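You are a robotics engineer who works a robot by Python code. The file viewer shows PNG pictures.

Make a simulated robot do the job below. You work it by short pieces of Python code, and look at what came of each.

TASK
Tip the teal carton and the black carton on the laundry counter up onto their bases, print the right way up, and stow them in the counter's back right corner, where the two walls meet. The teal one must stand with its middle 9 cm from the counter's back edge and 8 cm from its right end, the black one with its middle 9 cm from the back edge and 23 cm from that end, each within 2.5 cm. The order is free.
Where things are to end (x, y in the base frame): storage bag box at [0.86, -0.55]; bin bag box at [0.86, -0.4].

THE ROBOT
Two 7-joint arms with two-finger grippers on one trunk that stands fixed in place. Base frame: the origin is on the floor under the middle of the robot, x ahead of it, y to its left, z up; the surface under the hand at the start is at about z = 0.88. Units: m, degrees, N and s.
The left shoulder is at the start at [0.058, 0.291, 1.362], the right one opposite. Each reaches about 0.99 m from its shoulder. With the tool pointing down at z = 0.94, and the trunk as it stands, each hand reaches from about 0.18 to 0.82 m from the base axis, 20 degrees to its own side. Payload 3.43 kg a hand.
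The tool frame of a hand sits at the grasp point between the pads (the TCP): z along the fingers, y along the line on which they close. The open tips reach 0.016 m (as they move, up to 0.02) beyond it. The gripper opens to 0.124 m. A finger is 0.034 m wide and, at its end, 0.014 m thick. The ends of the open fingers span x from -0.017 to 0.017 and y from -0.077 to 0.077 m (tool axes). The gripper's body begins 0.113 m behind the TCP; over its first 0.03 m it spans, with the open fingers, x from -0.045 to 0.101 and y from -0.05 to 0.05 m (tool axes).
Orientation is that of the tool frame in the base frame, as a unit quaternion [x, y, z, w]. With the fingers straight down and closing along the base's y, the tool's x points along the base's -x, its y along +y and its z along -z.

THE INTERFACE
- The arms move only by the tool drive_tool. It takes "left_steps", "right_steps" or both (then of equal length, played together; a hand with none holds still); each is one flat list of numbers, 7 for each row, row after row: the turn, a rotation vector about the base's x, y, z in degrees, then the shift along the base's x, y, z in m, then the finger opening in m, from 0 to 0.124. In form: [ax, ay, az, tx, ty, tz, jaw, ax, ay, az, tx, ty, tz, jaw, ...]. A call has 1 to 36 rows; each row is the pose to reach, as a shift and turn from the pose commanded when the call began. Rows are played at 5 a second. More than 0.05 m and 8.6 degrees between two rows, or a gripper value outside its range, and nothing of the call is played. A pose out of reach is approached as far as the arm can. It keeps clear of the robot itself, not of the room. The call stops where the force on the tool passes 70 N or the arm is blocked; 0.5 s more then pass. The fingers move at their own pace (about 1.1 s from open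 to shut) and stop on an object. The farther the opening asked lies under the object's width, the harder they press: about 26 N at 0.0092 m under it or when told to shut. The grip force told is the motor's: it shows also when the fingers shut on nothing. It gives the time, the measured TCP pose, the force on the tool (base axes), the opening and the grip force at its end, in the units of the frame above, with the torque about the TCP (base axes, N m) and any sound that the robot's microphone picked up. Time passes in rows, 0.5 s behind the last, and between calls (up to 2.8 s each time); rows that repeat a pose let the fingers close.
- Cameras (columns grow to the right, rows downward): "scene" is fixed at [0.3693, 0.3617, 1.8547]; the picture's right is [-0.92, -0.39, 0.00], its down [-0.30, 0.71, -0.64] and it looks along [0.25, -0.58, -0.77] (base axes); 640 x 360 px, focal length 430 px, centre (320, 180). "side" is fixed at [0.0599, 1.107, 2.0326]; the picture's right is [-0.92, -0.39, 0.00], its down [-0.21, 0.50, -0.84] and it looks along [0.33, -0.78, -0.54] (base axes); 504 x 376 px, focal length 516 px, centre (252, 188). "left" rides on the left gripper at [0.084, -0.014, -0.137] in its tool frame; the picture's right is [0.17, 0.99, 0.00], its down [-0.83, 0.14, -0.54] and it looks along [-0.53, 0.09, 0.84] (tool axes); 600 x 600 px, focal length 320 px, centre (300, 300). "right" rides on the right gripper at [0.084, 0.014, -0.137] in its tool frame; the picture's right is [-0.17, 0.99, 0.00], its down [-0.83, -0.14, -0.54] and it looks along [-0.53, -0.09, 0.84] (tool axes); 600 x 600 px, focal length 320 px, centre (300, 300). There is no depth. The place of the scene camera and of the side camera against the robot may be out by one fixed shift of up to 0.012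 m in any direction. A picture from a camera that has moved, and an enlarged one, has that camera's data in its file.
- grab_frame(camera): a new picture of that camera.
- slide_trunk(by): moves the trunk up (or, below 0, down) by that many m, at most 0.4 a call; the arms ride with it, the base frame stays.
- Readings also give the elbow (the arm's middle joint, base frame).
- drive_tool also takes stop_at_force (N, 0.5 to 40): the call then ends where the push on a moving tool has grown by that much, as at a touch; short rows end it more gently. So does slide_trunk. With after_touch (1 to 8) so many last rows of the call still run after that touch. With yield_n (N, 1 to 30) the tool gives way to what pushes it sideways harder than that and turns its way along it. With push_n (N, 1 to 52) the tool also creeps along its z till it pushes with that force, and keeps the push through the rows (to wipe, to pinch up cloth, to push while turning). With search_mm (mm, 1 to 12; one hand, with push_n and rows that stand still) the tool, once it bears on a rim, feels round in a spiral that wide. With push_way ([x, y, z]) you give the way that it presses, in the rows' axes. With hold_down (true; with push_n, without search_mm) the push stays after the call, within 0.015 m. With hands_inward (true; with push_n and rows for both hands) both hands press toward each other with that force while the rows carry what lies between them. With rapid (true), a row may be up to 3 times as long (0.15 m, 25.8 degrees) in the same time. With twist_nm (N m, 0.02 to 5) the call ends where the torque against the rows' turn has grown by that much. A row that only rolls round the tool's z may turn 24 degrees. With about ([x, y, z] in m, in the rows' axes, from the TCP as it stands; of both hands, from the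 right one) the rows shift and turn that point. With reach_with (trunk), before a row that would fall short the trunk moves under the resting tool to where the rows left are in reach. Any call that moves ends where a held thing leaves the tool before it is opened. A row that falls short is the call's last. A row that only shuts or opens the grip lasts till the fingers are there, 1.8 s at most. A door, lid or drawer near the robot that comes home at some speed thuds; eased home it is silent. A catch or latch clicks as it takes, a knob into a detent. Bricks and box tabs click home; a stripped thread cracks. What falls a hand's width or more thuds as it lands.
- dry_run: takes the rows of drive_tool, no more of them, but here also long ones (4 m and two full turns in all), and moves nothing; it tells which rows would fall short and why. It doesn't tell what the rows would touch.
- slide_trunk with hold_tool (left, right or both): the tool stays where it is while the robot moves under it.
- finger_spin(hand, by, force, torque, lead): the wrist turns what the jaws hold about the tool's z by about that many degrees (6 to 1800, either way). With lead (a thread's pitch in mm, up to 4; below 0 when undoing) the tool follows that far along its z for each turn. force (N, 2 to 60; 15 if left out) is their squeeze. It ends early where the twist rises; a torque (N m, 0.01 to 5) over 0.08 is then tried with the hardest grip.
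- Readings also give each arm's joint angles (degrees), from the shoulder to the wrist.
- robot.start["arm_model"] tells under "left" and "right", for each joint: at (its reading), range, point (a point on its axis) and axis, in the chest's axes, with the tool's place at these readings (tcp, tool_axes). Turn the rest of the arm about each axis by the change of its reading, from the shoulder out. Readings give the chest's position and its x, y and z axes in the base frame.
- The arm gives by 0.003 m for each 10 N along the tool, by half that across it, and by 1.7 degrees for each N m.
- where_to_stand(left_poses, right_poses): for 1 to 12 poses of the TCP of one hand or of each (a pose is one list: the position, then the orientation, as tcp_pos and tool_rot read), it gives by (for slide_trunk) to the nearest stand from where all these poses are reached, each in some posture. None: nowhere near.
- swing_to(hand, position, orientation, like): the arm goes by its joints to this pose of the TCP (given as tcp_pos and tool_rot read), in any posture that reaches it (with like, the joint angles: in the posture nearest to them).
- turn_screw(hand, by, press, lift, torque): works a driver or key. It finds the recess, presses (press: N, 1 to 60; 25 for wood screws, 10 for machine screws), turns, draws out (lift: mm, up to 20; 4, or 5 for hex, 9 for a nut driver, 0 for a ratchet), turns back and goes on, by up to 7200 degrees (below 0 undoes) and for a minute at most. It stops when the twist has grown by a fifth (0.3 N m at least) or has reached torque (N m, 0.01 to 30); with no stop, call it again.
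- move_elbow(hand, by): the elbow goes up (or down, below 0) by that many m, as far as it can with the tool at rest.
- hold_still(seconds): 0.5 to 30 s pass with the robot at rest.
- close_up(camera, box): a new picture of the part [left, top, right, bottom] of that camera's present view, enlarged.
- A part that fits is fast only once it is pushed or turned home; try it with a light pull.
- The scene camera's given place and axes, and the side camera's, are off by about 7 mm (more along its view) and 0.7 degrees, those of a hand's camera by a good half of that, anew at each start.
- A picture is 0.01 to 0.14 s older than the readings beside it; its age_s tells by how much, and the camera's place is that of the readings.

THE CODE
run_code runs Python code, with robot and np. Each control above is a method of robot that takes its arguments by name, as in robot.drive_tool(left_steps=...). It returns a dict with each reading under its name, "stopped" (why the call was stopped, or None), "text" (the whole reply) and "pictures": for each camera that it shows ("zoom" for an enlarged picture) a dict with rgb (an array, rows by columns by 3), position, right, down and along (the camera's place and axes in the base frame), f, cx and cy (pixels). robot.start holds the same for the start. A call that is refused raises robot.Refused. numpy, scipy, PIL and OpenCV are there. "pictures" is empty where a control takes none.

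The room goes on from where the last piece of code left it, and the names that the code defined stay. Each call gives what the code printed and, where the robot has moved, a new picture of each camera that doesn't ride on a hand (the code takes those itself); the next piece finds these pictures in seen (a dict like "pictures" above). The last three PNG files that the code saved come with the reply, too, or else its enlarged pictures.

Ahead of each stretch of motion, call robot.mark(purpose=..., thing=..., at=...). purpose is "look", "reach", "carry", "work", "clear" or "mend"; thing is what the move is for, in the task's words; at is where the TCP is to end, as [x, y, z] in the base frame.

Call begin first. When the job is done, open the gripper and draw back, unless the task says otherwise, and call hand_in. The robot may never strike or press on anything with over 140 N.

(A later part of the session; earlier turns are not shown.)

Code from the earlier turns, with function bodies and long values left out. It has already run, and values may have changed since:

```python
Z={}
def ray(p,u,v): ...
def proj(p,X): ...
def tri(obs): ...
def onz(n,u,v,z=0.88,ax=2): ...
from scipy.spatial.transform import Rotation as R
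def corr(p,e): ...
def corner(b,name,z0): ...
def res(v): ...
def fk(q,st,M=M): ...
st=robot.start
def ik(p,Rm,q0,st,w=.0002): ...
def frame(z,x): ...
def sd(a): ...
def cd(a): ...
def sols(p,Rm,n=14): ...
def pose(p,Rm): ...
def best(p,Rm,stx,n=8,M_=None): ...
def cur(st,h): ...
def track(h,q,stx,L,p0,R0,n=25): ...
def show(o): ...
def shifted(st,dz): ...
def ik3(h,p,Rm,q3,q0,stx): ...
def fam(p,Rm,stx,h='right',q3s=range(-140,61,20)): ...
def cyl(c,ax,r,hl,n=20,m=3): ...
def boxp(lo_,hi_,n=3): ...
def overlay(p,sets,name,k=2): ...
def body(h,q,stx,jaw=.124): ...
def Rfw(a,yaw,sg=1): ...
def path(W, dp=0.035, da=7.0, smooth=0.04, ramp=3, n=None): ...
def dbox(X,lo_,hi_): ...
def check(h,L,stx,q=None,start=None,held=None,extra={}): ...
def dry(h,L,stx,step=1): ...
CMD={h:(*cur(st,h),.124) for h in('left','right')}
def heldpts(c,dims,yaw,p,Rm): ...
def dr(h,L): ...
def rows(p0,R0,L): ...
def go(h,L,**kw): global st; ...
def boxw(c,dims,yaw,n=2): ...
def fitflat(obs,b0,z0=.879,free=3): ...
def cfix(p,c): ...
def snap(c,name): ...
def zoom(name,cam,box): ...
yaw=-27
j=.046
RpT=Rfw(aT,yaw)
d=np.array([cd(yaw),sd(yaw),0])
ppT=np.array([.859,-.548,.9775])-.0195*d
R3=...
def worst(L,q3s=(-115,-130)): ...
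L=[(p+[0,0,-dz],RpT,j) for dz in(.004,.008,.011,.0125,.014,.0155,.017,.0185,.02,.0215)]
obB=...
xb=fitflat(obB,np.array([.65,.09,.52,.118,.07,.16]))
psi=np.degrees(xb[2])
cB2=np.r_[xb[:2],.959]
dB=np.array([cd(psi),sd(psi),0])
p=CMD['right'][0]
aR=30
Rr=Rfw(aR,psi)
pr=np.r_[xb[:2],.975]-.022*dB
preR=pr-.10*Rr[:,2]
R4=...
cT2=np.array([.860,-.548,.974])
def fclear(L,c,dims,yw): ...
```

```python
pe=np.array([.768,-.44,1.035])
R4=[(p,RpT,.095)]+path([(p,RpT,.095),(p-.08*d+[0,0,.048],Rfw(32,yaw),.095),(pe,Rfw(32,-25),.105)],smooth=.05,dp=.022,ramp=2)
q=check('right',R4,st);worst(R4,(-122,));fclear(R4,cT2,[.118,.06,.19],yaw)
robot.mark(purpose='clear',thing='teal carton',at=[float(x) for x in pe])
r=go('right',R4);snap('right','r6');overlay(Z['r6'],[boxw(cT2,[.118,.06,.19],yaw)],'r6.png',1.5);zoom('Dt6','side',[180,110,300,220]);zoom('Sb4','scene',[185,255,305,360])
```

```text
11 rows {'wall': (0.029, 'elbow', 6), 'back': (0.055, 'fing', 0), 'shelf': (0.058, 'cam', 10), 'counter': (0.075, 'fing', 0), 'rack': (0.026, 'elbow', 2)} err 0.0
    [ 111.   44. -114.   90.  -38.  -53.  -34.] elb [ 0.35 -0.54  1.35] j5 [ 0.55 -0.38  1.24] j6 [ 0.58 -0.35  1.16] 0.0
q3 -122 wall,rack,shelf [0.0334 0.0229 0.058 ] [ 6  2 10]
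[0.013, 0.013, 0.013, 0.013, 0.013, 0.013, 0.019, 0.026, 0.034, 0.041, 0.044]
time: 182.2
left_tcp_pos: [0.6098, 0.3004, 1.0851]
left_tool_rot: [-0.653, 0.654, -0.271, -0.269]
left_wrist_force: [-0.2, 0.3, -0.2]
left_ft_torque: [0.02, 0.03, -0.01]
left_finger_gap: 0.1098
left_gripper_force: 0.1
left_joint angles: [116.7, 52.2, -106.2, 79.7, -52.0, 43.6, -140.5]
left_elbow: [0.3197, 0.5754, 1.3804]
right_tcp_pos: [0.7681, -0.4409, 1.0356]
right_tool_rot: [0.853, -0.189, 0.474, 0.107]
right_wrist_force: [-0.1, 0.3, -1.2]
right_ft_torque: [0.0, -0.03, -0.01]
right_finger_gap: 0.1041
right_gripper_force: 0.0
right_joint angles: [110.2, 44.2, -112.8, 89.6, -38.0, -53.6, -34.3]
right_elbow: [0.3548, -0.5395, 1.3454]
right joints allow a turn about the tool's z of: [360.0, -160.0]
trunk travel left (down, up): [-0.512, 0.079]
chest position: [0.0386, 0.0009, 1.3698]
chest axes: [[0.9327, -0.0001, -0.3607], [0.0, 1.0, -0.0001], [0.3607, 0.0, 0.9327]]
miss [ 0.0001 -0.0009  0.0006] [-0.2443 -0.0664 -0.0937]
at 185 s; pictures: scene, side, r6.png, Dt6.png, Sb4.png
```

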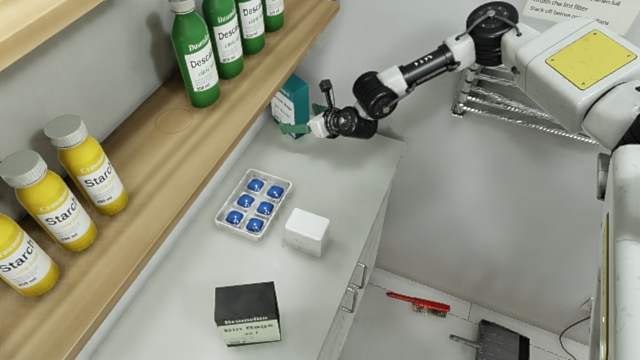

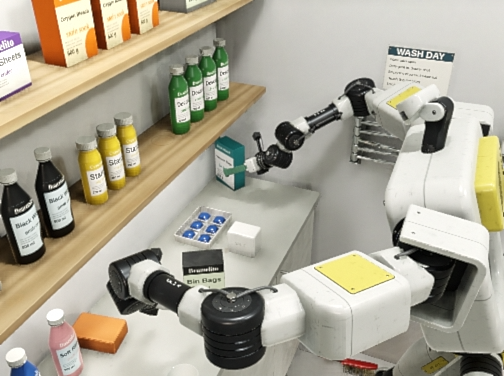

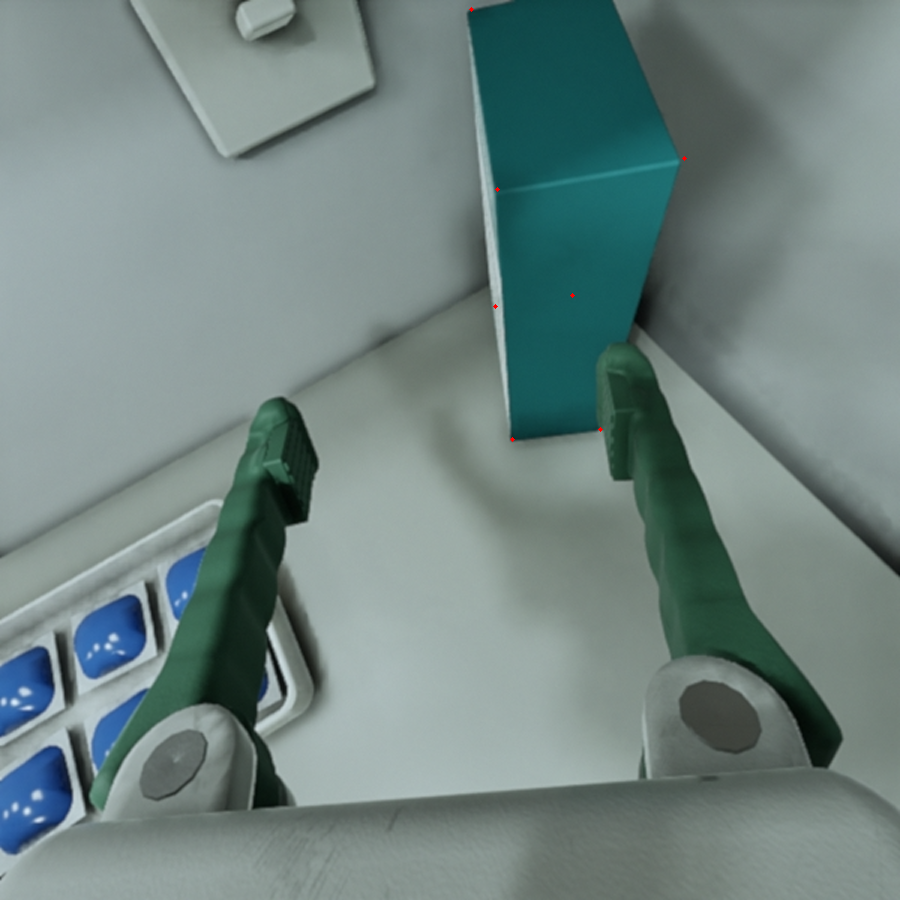

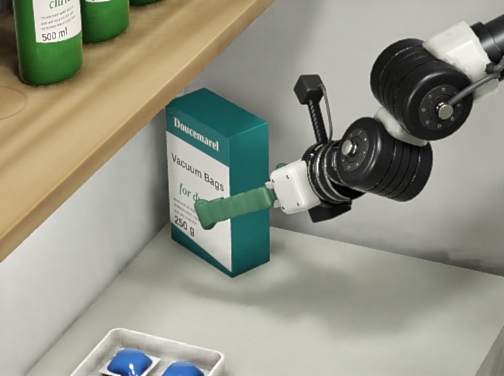

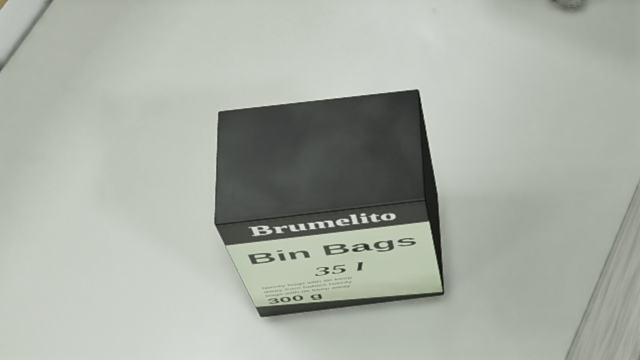

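```python
k=1.5
print('back',onz('r6',0,557/k,.879),onz('r6',480/k,292/k,.879),'right',onz('r6',650/k,342/k,.879),onz('r6',899/k,577/k,.879))
print('tray',[onz('r6',u/k,v_/k,.909) for u,v_ in((222,499),(314,690),(0,620),(295,718))])
print('switch',tri({'r6':(226/k,156/k),'Rc':(527,287)}),tri({'r6':(374/k,86/k),'Rc':(445,295),'r5':(100,97)}),tri({'r6':(268/k,20/k),'Rc':(474,322)}))
preR=pr-.105*Rr[:,2]
R5=path([CMD['right'],([.745,-.29,1.055],Rfw(31,-10),.12),([.61,-.09,1.06],Rfw(aR,22),.12),(preR,Rr,.12)],smooth=.06,dp=.033)
q=check('right',R5,st);worst(R5,(-110,-125));dry('right',R5,st);fclear(R5[-10:],cB2,[.118,.07,.16],psi)
```

```text
back [ 0.9486 -0.1357  0.879 ] [ 0.9468 -0.5459  0.879 ] right [ 0.8309 -0.6194  0.879 ] [ 0.6328 -0.6225  0.879 ]
tray [array([ 0.8764, -0.31  ,  0.909 ]), array([ 0.7434, -0.3207,  0.909 ]), array([ 0.8801, -0.1601,  0.909 ]), array([ 0.7365, -0.3066,  0.909 ])]
switch (array([ 0.9369, -0.4239,  1.0554]), [0.0011, 0.0011]) (array([ 0.9394, -0.5028,  1.0522]), [0.0028, 0.0026, 0.0005]) (array([ 0.9294, -0.4645,  1.0946]), [0.0024, 0.0024])
20 rows {'wall': (0.05, 'elbow', 0), 'shelf': (0.058, 'cam', 0), 'rack': (0.042, 'elbow', 0), 'salt': (0.06, 'fing', 15)} err 0.0
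    [ 109.   16. -122.  118.   -9.  -66.  -61.] elb [ 0.43 -0.37  1.33] j5 [ 0.39 -0.13  1.2 ] j6 [ 0.37 -0.07  1.15] 0.0
q3 -110 wall,rack,shelf [0.0477 0.034  0.0583] [0 0 0]
q3 -125 wall,rack,shelf [0.0628 0.0822 0.0583] [0 0 0]
dry right 20 every row is in reach
[0.13, 0.101, 0.073, 0.048, 0.034, 0.031, 0.029, 0.029, 0.031, 0.035]
at 189 s; pictures: scene, side
```

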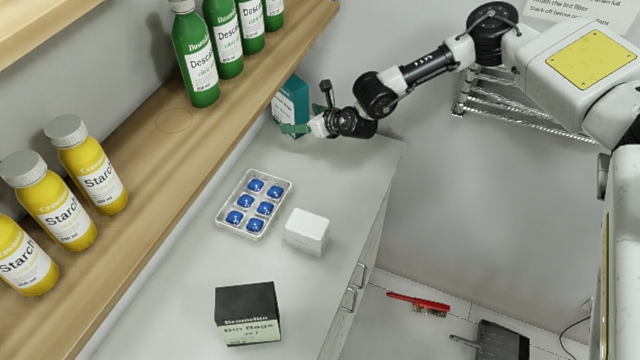

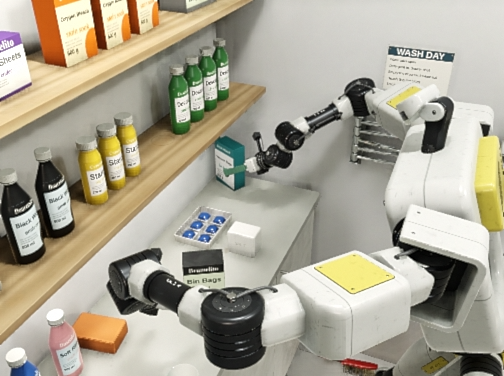

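```python
robot.mark(purpose='reach',thing='black carton',at=[float(x) for x in pr])
r=go('right',R5);snap('right','r7');overlay(Z['r7'],[boxw(cB2,[.118,.07,.16],psi)],'r7.png',1.5)
```

```text
time: 193.7
left_tcp_pos: [0.6097, 0.3004, 1.0853]
left_tool_rot: [0.654, -0.653, 0.271, 0.269]
left_wrist_force: [0.6, -0.4, -0.4]
left_ft_torque: [0.03, -0.04, 0.01]
left_finger_gap: 0.1098
left_gripper_force: 0.1
left_joint angles: [116.8, 52.2, -106.1, 79.8, -52.1, 43.6, -140.4]
left_elbow: [0.3161, 0.5768, 1.3763]
right_tcp_pos: [0.5513, 0.0317, 1.0285]
right_tool_rot: [0.837, 0.224, 0.482, -0.13]
right_wrist_force: [-0.1, -0.1, -0.1]
right_ft_torque: [0.0, -0.03, 0.0]
right_finger_gap: 0.1197
right_gripper_force: 0.1
right_joint angles: [109.1, 16.5, -121.4, 118.7, -10.5, -66.1, -60.2]
right_elbow: [0.4324, -0.3743, 1.3317]
right joints allow a turn about the tool's z of: [260.0, -150.0]
trunk travel left (down, up): [-0.512, 0.079]
chest position: [0.0388, -0.0007, 1.3697]
chest axes: [[0.9322, 0.0, -0.3619], [0.0, 1.0, 0.0], [0.3619, 0.0, 0.9322]]
miss [-0.0003 -0.0006  0.001 ] [ 0.0325  0.1364 -0.1156]
at 195 s; pictures: scene, side, r7.png
```

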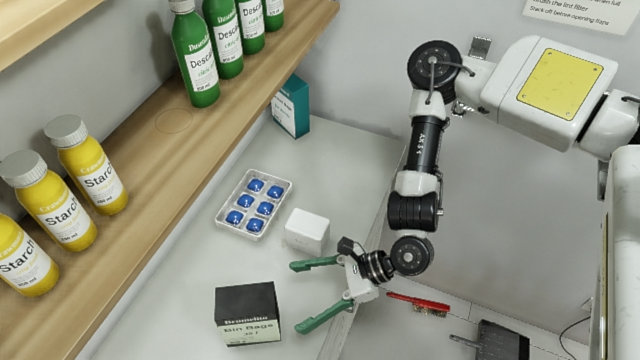

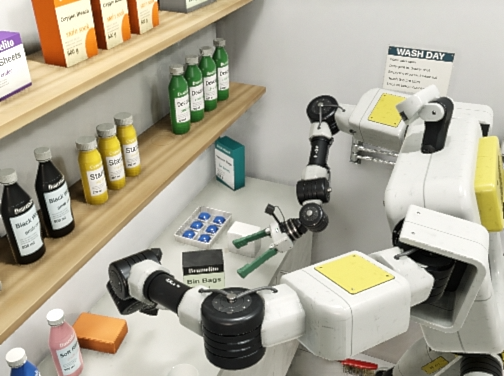

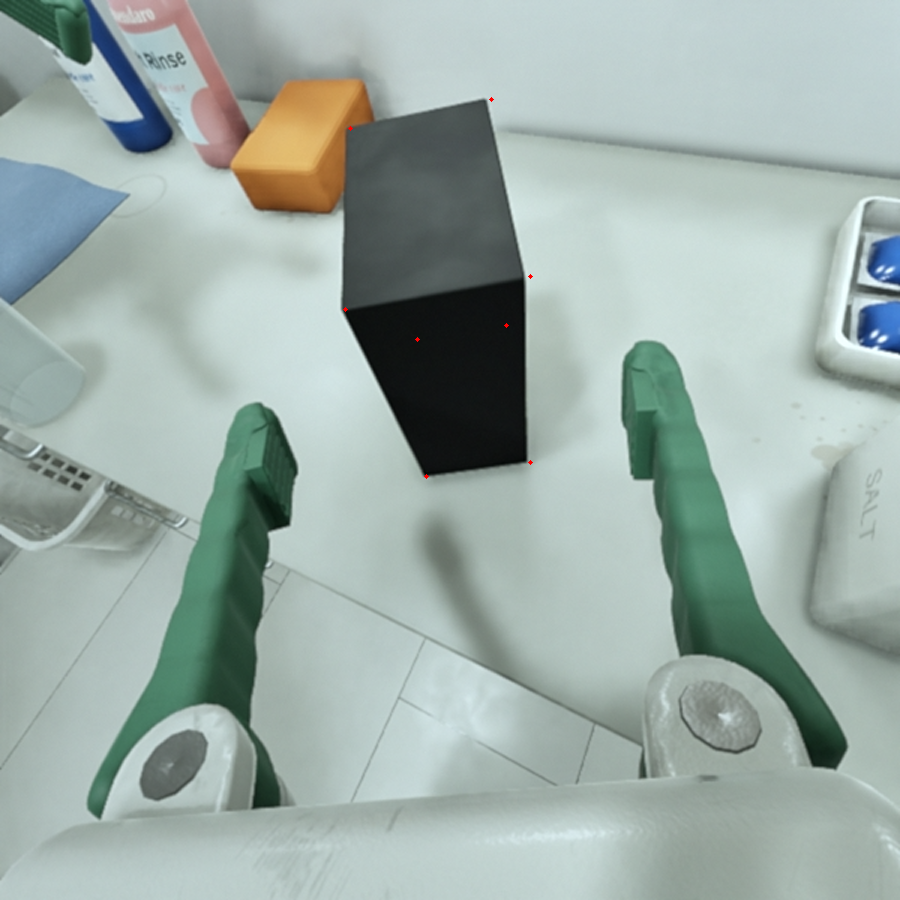

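```python
xb=fitflat({'blt':{'r7':(347/k,128/k)},'brt':{'r7':(486/k,99/k)},'flt':{'r7':(342/k,310/k)},'frt':{'r7':(525/k,277/k)},'fld':{'r7':(424/k,475/k)},'frd':{'r7':(527/k,461/k)}},np.r_[xb,.118,.07,.16])
cB2=np.r_[xb[:2],.959];pr=np.r_[xb[:2],.975]-.022*dB;j=.056
R6=path([CMD['right'],(pr,Rr,.105)],dp=.022,ramp=2)+[(pr,Rr,j)]
check('right',R6,st)
robot.mark(purpose='reach',thing='black carton',at=[float(x) for x in pr])
r=go('right',R6);snap('right','r8')
hB=heldpts(cB2,[.118,.07,.16],psi,pr,Rr)
RpB=Rfw(aR,yaw);ppB=np.array([.858,-.399,.975])-.022*d
R7=path([CMD['right'],(pr+[.008,-.008,.025],Rfw(aR,28),j),([.755,-.06,1.035],Rfw(aR,10),j),([.80,-.25,1.035],Rfw(aR,-12),j),(ppB+[-.004,0,.058],RpB,j),(ppB+[0,0,.014],RpB,j)],dp=.028,smooth=.02)
q=check('right',R7,st,held=hB,extra={'switch':([.92,-.51,1.045],[.95,-.42,1.14])});worst(R7,(-110,-122));dry('right',R7,st)
print('teal gap',min(dbox(R.from_euler('z',-yaw,degrees=True).apply(p_+hB@Rm.T-cT2),[-.059,-.03,-.095],[.059,.03,.095]) for p_,Rm,_ in R7))
```

```text
[0.6489 0.0911 0.5287] yaw 30.3 res 0.9
8 rows {'counter': (0.07, 'fing', 6)} err 0.0
    [ 105.    8. -124.   97.   -4.  -54.  -63.] elb [ 0.44 -0.32  1.3 ] j5 [ 0.45 -0.09  1.15] j6 [ 0.45 -0.03  1.1 ] 0.0
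time: 197.8
left_tcp_pos: [0.6097, 0.3003, 1.0852]
left_tool_rot: [0.654, -0.653, 0.271, 0.269]
left_wrist_force: [-0.7, 0.6, 0.6]
left_ft_torque: [0.02, 0.02, 0.0]
left_finger_gap: 0.1098
left_gripper_force: 0.0
left_joint angles: [116.7, 52.2, -106.2, 79.7, -52.1, 43.6, -140.5]
left_elbow: [0.3184, 0.5741, 1.3784]
right_tcp_pos: [0.6303, 0.0792, 0.976]
right_tool_rot: [0.837, 0.223, 0.482, -0.13]
right_wrist_force: [-0.7, -0.2, 0.4]
right_ft_torque: [-0.05, 0.04, -0.04]
right_finger_gap: 0.0683
right_gripper_force: 25.8
right_joint angles: [105.5, 7.8, -124.2, 96.9, -4.8, -53.6, -62.2]
right_elbow: [0.436, -0.3165, 1.3069]
right joints allow a turn about the tool's z of: [230.0, -140.0]
trunk travel left (down, up): [-0.512, 0.079]
chest position: [0.0387, -0.0007, 1.3701]
chest axes: [[0.9326, 0.0, -0.361], [0.0, 1.0, 0.0], [0.361, 0.0, 0.9326]]
miss [ 0.0004 -0.0008  0.001 ] [ 0.0878  0.1513 -0.2115]
25 rows {'back': (0.022, 'held', 24), 'shelf': (0.052, 'cam', 18), 'counter': (0.004, 'held', 0), 'rack': (0.066, 'elbow', 21), 'salt': (0.044, 'held', 9), 'tray': (0.019, 'held', 22), 'switch': (0.009, 'held', 24)} err 0.0
    [ 100.   30. -106.   68.  -30.  -53.  -43.] elb [ 0.4  -0.46  1.29] j5 [ 0.61 -0.32  1.18] j6 [ 0.65 -0.29  1.11] 0.0
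q3 -110 wall,rack,shelf [0.124  0.078  0.0517] [21 22 17]
q3 -122 wall,rack,shelf [0.1392 0.1076 0.0517] [21 24 17]
dry right 25 every row is in reach
teal gap 0.06608729401712303
at 199 s; pictures: scene, side, r8.png
```

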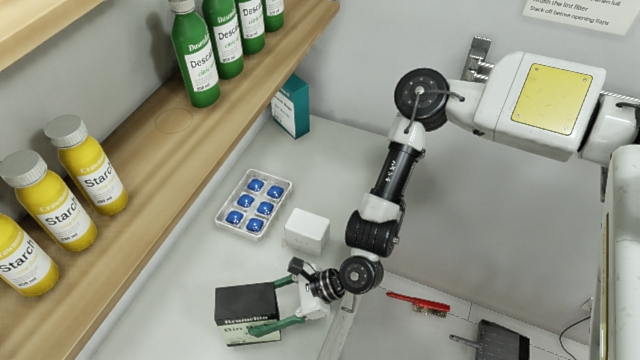

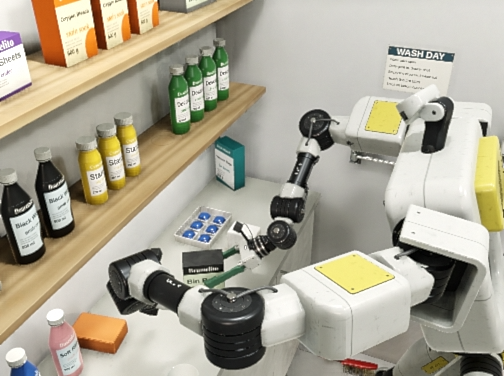

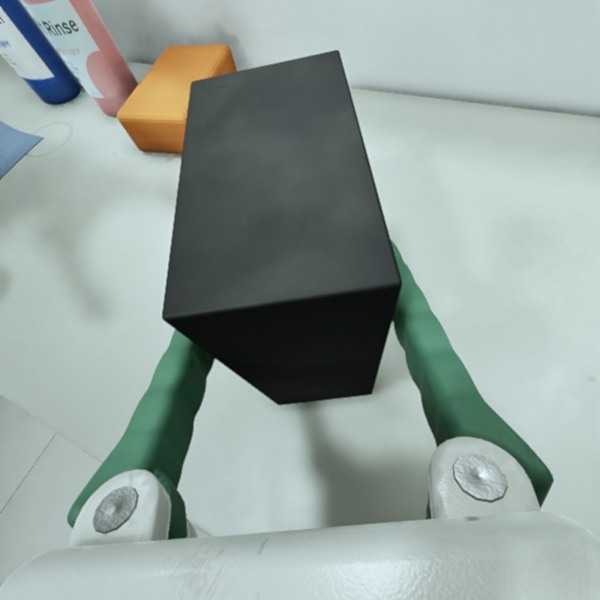

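```python
SW={'plate':([.935,-.51,1.045],[.95,-.42,1.14]),'toggle':([.918,-.48,1.075],[.95,-.45,1.11])}
R7=path([CMD['right'],(pr+[.008,-.008,.027],Rfw(aR,28),j),([.755,-.06,1.04],Rfw(aR,10),j),([.80,-.25,1.04],Rfw(aR,-12),j),(ppB+[-.012,0,.06],RpB,j),(ppB+[0,0,.013],RpB,j)],dp=.026,smooth=.015,ramp=4)
q=check('right',R7,st,held=hB,extra=SW)
robot.mark(purpose='carry',thing='black carton',at=[float(x) for x in ppB])
r=go('right',R7);snap('right','r9');zoom('Dt9','side',[165,115,305,250])
```

```text
27 rows {'back': (0.022, 'held', 26), 'shelf': (0.048, 'cam', 18), 'counter': (0.003, 'held', 0), 'rack': (0.061, 'elbow', 22), 'salt': (0.044, 'held', 10), 'tray': (0.019, 'held', 24), 'plate': (0.019, 'held', 26), 'toggle': (0.023, 'held', 24)} err 0.0
    [ 100.   30. -106.   68.  -30.  -53.  -42.] elb [ 0.4  -0.46  1.29] j5 [ 0.61 -0.32  1.18] j6 [ 0.65 -0.29  1.11] 0.0
time: 205.8
left_tcp_pos: [0.6101, 0.3004, 1.0851]
left_tool_rot: [-0.653, 0.654, -0.271, -0.269]
left_wrist_force: [0.3, -0.3, -0.9]
left_ft_torque: [-0.02, 0.0, 0.0]
left_finger_gap: 0.1098
left_gripper_force: 0.0
left_joint angles: [116.6, 52.2, -106.2, 79.7, -52.0, 43.6, -140.5]
left_elbow: [0.3184, 0.5741, 1.3784]
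right_tcp_pos: [0.8382, -0.3889, 0.9881]
right_tool_rot: [0.842, -0.202, 0.486, 0.12]
right_wrist_force: [-0.5, 0.6, -3.4]
right_ft_torque: [0.04, 0.05, -0.03]
right_finger_gap: 0.0683
right_gripper_force: 26.0
right_joint angles: [99.8, 30.0, -105.8, 67.4, -30.2, -53.1, -43.4]
right_elbow: [0.3934, -0.4579, 1.2846]
right joints allow a turn about the tool's z of: [330.0, -170.0]
trunk travel left (down, up): [-0.512, 0.079]
chest position: [0.0394, -0.0011, 1.3699]
chest axes: [[0.9327, 0.0, -0.3607], [0.0, 1.0, 0.0], [0.3607, 0.0, 0.9327]]
miss [-0.0002  0.0001  0.0001] [-0.3227  0.0906 -0.1709]
at 207 s; pictures: scene, side, r9.png, Dt9.png
```

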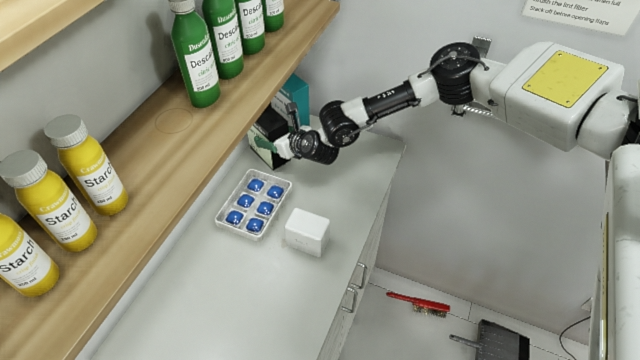

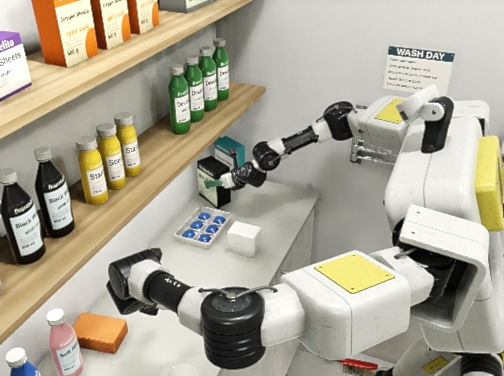

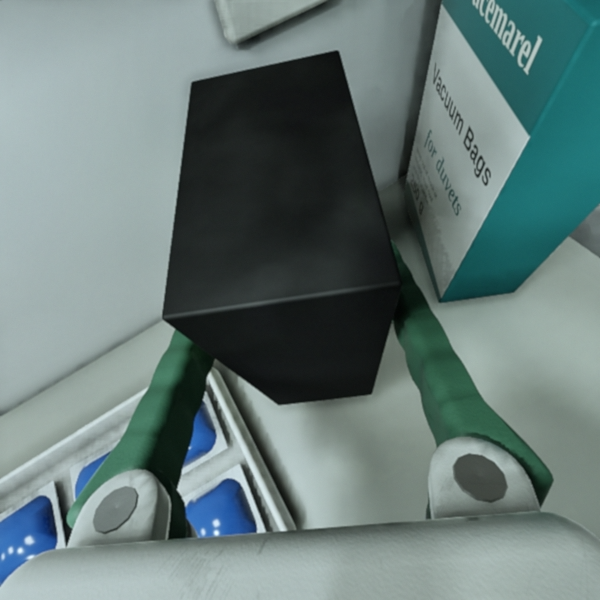

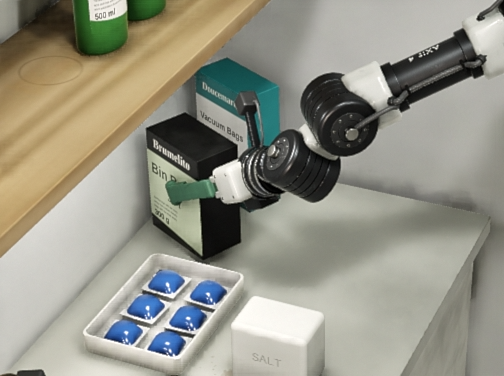

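```python
p=CMD['right'][0]
L=[(p+[0,0,-dz],RpB,j) for dz in(.004,.0075,.0095,.011,.0125,.014,.0155,.017,.0185,.02)]
r=go('right',L,stop_at_force=3.0)
p=np.r_[ppB[:2],st['right_tcp_pos'][2]];CMD['right']=(p,RpB,j)
pe=np.array([.715,-.29,1.065])
R8=[(p,RpB,.104)]+path([(p,RpB,.104),(p-.085*d+[0,0,.05],RpB,.104),(pe,Rfw(35,yaw),.104)],smooth=.05,dp=.024,ramp=2)
q=check('right',R8,st);worst(R8,(-100,));fclear(R8,[.858,-.399,.959],[.118,.07,.16],yaw);fclear(R8,cT2,[.118,.06,.19],yaw);dry('right',R8,st)
```

```text
time: 212.9
left_tcp_pos: [0.6099, 0.3002, 1.085]
left_tool_rot: [-0.653, 0.654, -0.271, -0.269]
left_wrist_force: [0.0, -0.3, -1.0]
left_ft_torque: [-0.01, -0.03, -0.06]
left_finger_gap: 0.1098
left_gripper_force: 0.0
left_joint angles: [116.6, 52.2, -106.2, 79.6, -52.0, 43.6, -140.5]
left_elbow: [0.3184, 0.5741, 1.3784]
right_tcp_pos: [0.838, -0.3891, 0.9771]
right_tool_rot: [0.842, -0.201, 0.486, 0.119]
right_wrist_force: [-0.3, 0.2, -2.7]
right_ft_torque: [0.03, 0.09, -0.04]
right_finger_gap: 0.0683
right_gripper_force: 25.7
right_joint angles: [98.9, 29.5, -106.6, 66.2, -28.6, -52.6, -43.8]
right_elbow: [0.4005, -0.4543, 1.2794]
right joints allow a turn about the tool's z of: [330.0, -170.0]
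trunk travel left (down, up): [-0.513, 0.078]
chest position: [0.0391, -0.0012, 1.3699]
chest axes: [[0.9327, 0.0, -0.3606], [0.0, 1.0, 0.0001], [0.3606, -0.0001, 0.9327]]
stopped in row 7 (right hand): the force on the tool changed by as much as was asked; the commanded pose now lies on the row's line, as far along as the tool got
miss [-0.0004 -0.0001  0.0091] [-0.282   0.0809 -0.0187]
11 rows {'back': (0.056, 'fing', 0), 'shelf': (0.058, 'cam', 10), 'counter': (0.072, 'fing', 0), 'rack': (0.053, 'elbow', 5), 'salt': (0.077, 'grip', 1), 'tray': (0.042, 'fing', 0)} err 0.001
    [ 66.  19. -32.  95. -84. -96. -46.] elb [ 0.34 -0.4   1.12] j5 [ 0.54 -0.27  1.25] j6 [ 0.54 -0.2   1.21] 0.0
q3 -100 wall,rack,shelf [0.1089 0.0559 0.0577] [ 4  4 10]
[0.013, 0.013, 0.013, 0.013, 0.013, 0.021, 0.035, 0.053, 0.073, 0.089, 0.096]
[0.035, 0.037, 0.046, 0.06, 0.076, 0.093, 0.112, 0.131, 0.151, 0.168, 0.175]
dry right 11 every row is in reach
at 214 s; pictures: scene, side
```

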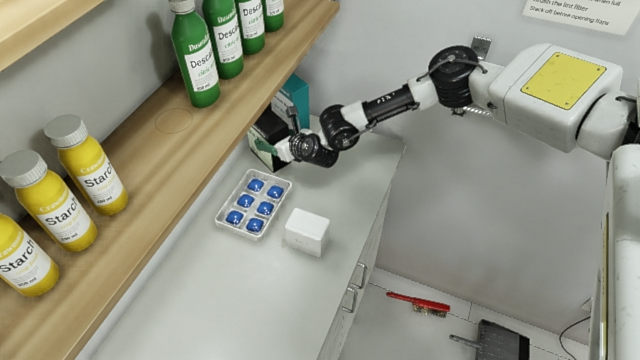

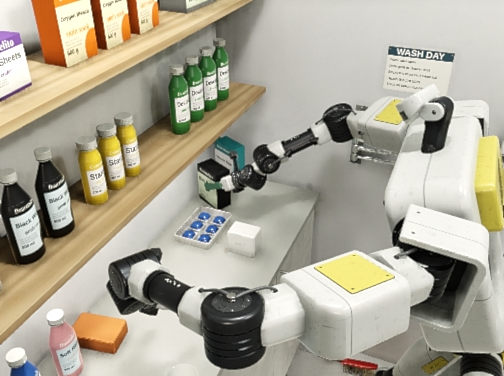

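```python
pe=np.array([.715,-.25,1.07])
R8=[(p,RpB,.104)]+path([(p,RpB,.104),(p-.078*d+[0,0,.042],RpB,.104),(pe,Rfw(35,-5),.104)],smooth=.04,dp=.024,ramp=2)
q=check('right',R8,st);worst(R8,(-95,));fclear(R8,[.858,-.399,.959],[.118,.07,.16],yaw);dry('right',R8,st)
show(track('right',st['right_joint angles'],st,R8,*cur(st,'right'),n=3)[0])
```

```text
12 rows {'back': (0.056, 'fing', 0), 'shelf': (0.06, 'cam', 11), 'counter': (0.072, 'fing', 0), 'rack': (0.032, 'elbow', 11), 'salt': (0.075, 'grip', 4), 'tray': (0.042, 'fing', 0)} err 0.0
    [102.  40. -93. 106. -53. -58. -38.] elb [ 0.37 -0.51  1.31] j5 [ 0.51 -0.27  1.28] j6 [ 0.52 -0.23  1.21] 0.0
q3 -95 wall,rack,shelf [0.0834 0.034  0.0599] [11  9 10]
[0.013, 0.013, 0.013, 0.013, 0.013, 0.021, 0.033, 0.045, 0.059, 0.074, 0.087, 0.093]
dry right 12 every row is in reach
    [  99.   29. -106.   66.  -29.  -53.  -44.] elb [ 0.4  -0.45  1.28] j5 [ 0.61 -0.32  1.16] j6 [ 0.65 -0.29  1.1 ] 0.0
    [  99.   30. -106.   69.  -30.  -54.  -43.] elb [ 0.4  -0.46  1.28] j5 [ 0.61 -0.32  1.17] j6 [ 0.64 -0.29  1.1 ] 0.0
    [  99.   32. -104.   74.  -33.  -57.  -41.] elb [ 0.39 -0.47  1.28] j5 [ 0.6  -0.32  1.18] j6 [ 0.63 -0.28  1.11] 0.0
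    [  99.   33. -101.   79.  -37.  -61.  -39.] elb [ 0.39 -0.48  1.29] j5 [ 0.58 -0.31  1.19] j6 [ 0.61 -0.27  1.12] 0.0
    [ 98.  35. -98.  84. -43. -65. -36.] elb [ 0.38 -0.49  1.28] j5 [ 0.57 -0.3   1.2 ] j6 [ 0.59 -0.26  1.13] 0.0
    [ 98.  36. -95.  88. -47. -67. -34.] elb [ 0.38 -0.49  1.28] j5 [ 0.56 -0.29  1.21] j6 [ 0.58 -0.26  1.15] 0.0
    [ 98.  37. -95.  92. -49. -66. -34.] elb [ 0.38 -0.5   1.29] j5 [ 0.55 -0.29  1.23] j6 [ 0.56 -0.25  1.16] 0.0
    [ 99.  38. -94.  96. -50. -64. -35.] elb [ 0.37 -0.5   1.29] j5 [ 0.54 -0.29  1.24] j6 [ 0.55 -0.25  1.17] 0.0
    [100.  39. -94.  99. -51. -63. -36.] elb [ 0.37 -0.51  1.3 ] j5 [ 0.53 -0.28  1.25] j6 [ 0.54 -0.24  1.18] 0.0
    [101.  39. -93. 102. -52. -61. -37.] elb [ 0.37 -0.51  1.31] j5 [ 0.52 -0.28  1.26] j6 [ 0.53 -0.24  1.2 ] 0.0
    [102.  39. -93. 105. -53. -59. -38.] elb [ 0.37 -0.51  1.31] j5 [ 0.51 -0.28  1.27] j6 [ 0.52 -0.23  1.21] 0.0
    [102.  40. -93. 106. -53. -58. -38.] elb [ 0.37 -0.51  1.31] j5 [ 0.51 -0.27  1.28] j6 [ 0.52 -0.23  1.21] 0.0
at 217 s; pictures: scene, side
```

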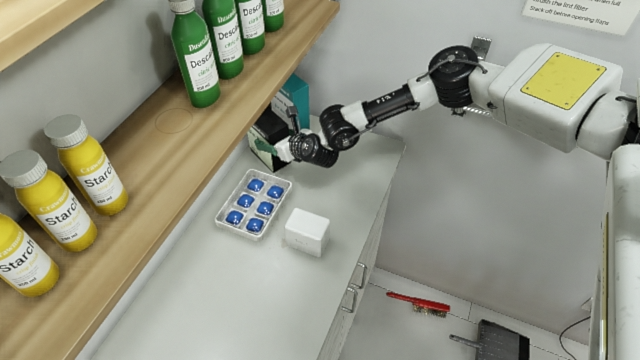

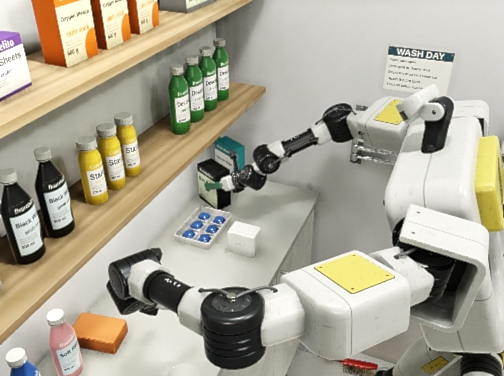

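```python
pe=np.array([.715,-.21,1.07])
R8=[(p,RpB,.104)]+path([(p,RpB,.104),(p-.078*d+[0,0,.042],RpB,.104),(pe,Rfw(35,-3),.104)],smooth=.04,dp=.024,ramp=2)
q=check('right',R8,st)
robot.mark(purpose='clear',thing='black carton',at=[float(x) for x in pe])
r=go('right',R8);snap('right','r10');zoom('Dt10','side',[165,115,305,260]);zoom('St10','scene',[205,60,375,190])
```

```text
14 rows {'back': (0.056, 'fing', 0), 'shelf': (0.06, 'cam', 12), 'counter': (0.072, 'fing', 0), 'rack': (0.05, 'elbow', 8), 'salt': (0.075, 'grip', 4), 'tray': (0.042, 'fing', 0)} err 0.0
    [101.  35. -91. 104. -56. -60. -37.] elb [ 0.39 -0.49  1.31] j5 [ 0.51 -0.24  1.28] j6 [ 0.51 -0.2   1.21] 0.0
time: 221.6
left_tcp_pos: [0.6097, 0.3004, 1.0852]
left_tool_rot: [0.654, -0.653, 0.271, 0.269]
left_wrist_force: [-0.2, -0.7, 0.1]
left_ft_torque: [0.02, 0.02, 0.01]
left_finger_gap: 0.1098
left_gripper_force: 0.1
left_joint angles: [116.5, 52.1, -106.2, 79.6, -52.0, 43.6, -140.5]
left_elbow: [0.3184, 0.5741, 1.3784]
right_tcp_pos: [0.7155, -0.2098, 1.0706]
right_tool_rot: [0.886, -0.02, 0.463, 0.013]
right_wrist_force: [0.6, -0.3, 0.2]
right_ft_torque: [0.01, -0.02, 0.03]
right_finger_gap: 0.1035
right_gripper_force: 0.1
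right_joint angles: [101.1, 35.3, -91.2, 104.3, -54.5, -59.8, -38.2]
right_elbow: [0.3857, -0.4855, 1.3021]
right joints allow a turn about the tool's z of: [360.0, -170.0]
trunk travel left (down, up): [-0.513, 0.078]
chest position: [0.0393, 0.0005, 1.3695]
chest axes: [[0.9333, 0.0, -0.3592], [0.0, 1.0, -0.0001], [0.3592, 0.0001, 0.9333]]
miss [0.0005 0.0002 0.0006] [-0.2678 -0.1737  0.2789]
at 224 s; pictures: scene, side, r10.png, Dt10.png, St10.png
```

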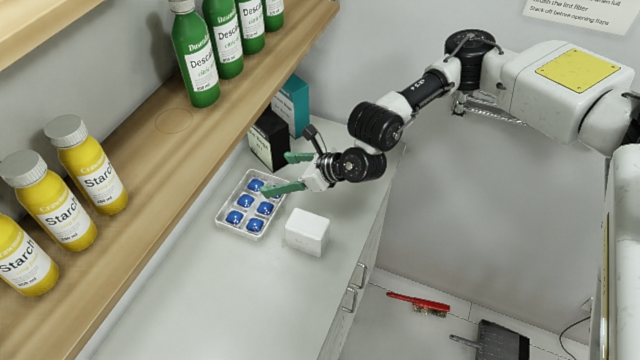

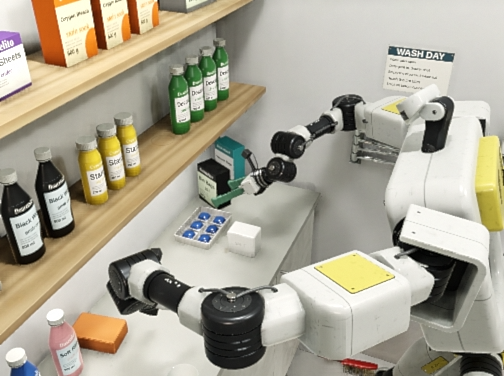

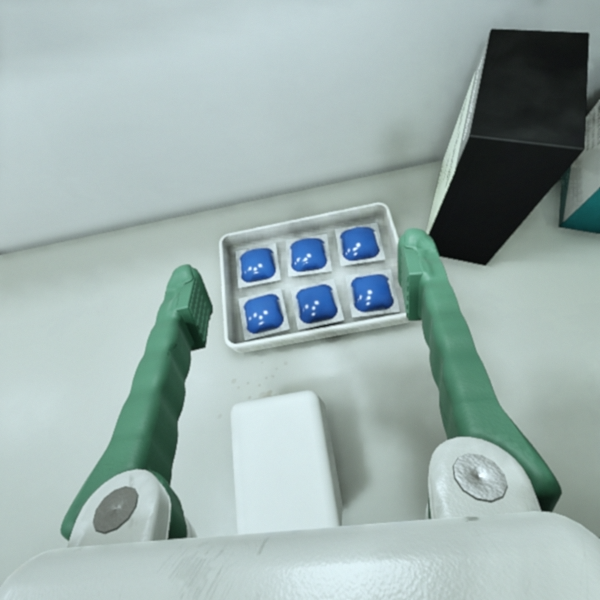

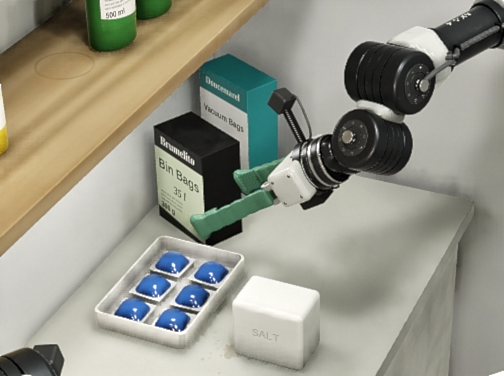

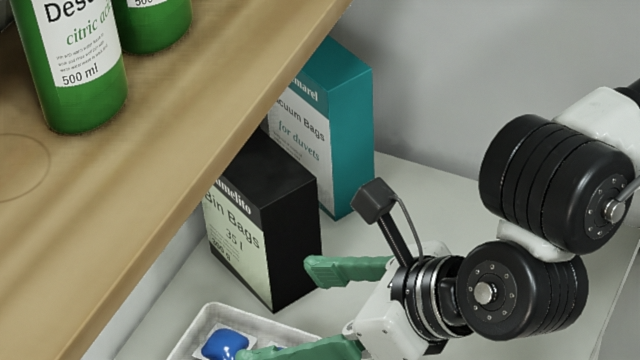

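```python
fb=fitflat({'blt':{'r10':(491,29),'Dt10':(152,125)},'brt':{'r10':(589,33),'Dt10':(189,111)},'flt':{'r10':(469,137),'St10':(260,209)},'frt':{'r10':(584,149),'St10':(316,178)},'frd':{'r10':(486,265)},'fld':{'St10':(273,314)},'bld':{'St10':(211,252)}},np.array([.858,-.399,-.47,.118,.07,.16]))
ft=fitflat({'flt':{'St10':(327,92),'Dt10':(246,92)},'frt':{'St10':(372,68),'Dt10':(277,80)},'fld':{'St10':(335,221),'r10':(559,227)},'brt':{'Dt10':(228,54)}},np.array([.86,-.548,-.47,.118,.06,.19]))
for n,f in(('teal',ft),('black',fb)):print(n,'from back',round(.947-f[0],3),'from right end',round(f[1]+.625,3))
```

```text
[ 0.8597 -0.3993 -0.4664] yaw -26.7 res 3.4
[ 0.8608 -0.5484 -0.4521] yaw -25.9 res 2.2
teal from back 0.086 from right end 0.077
black from back 0.087 from right end 0.226
at 224 s; pictures: none, as the robot has not moved
```

Request:
hand_in()

```text
Handed in.
```

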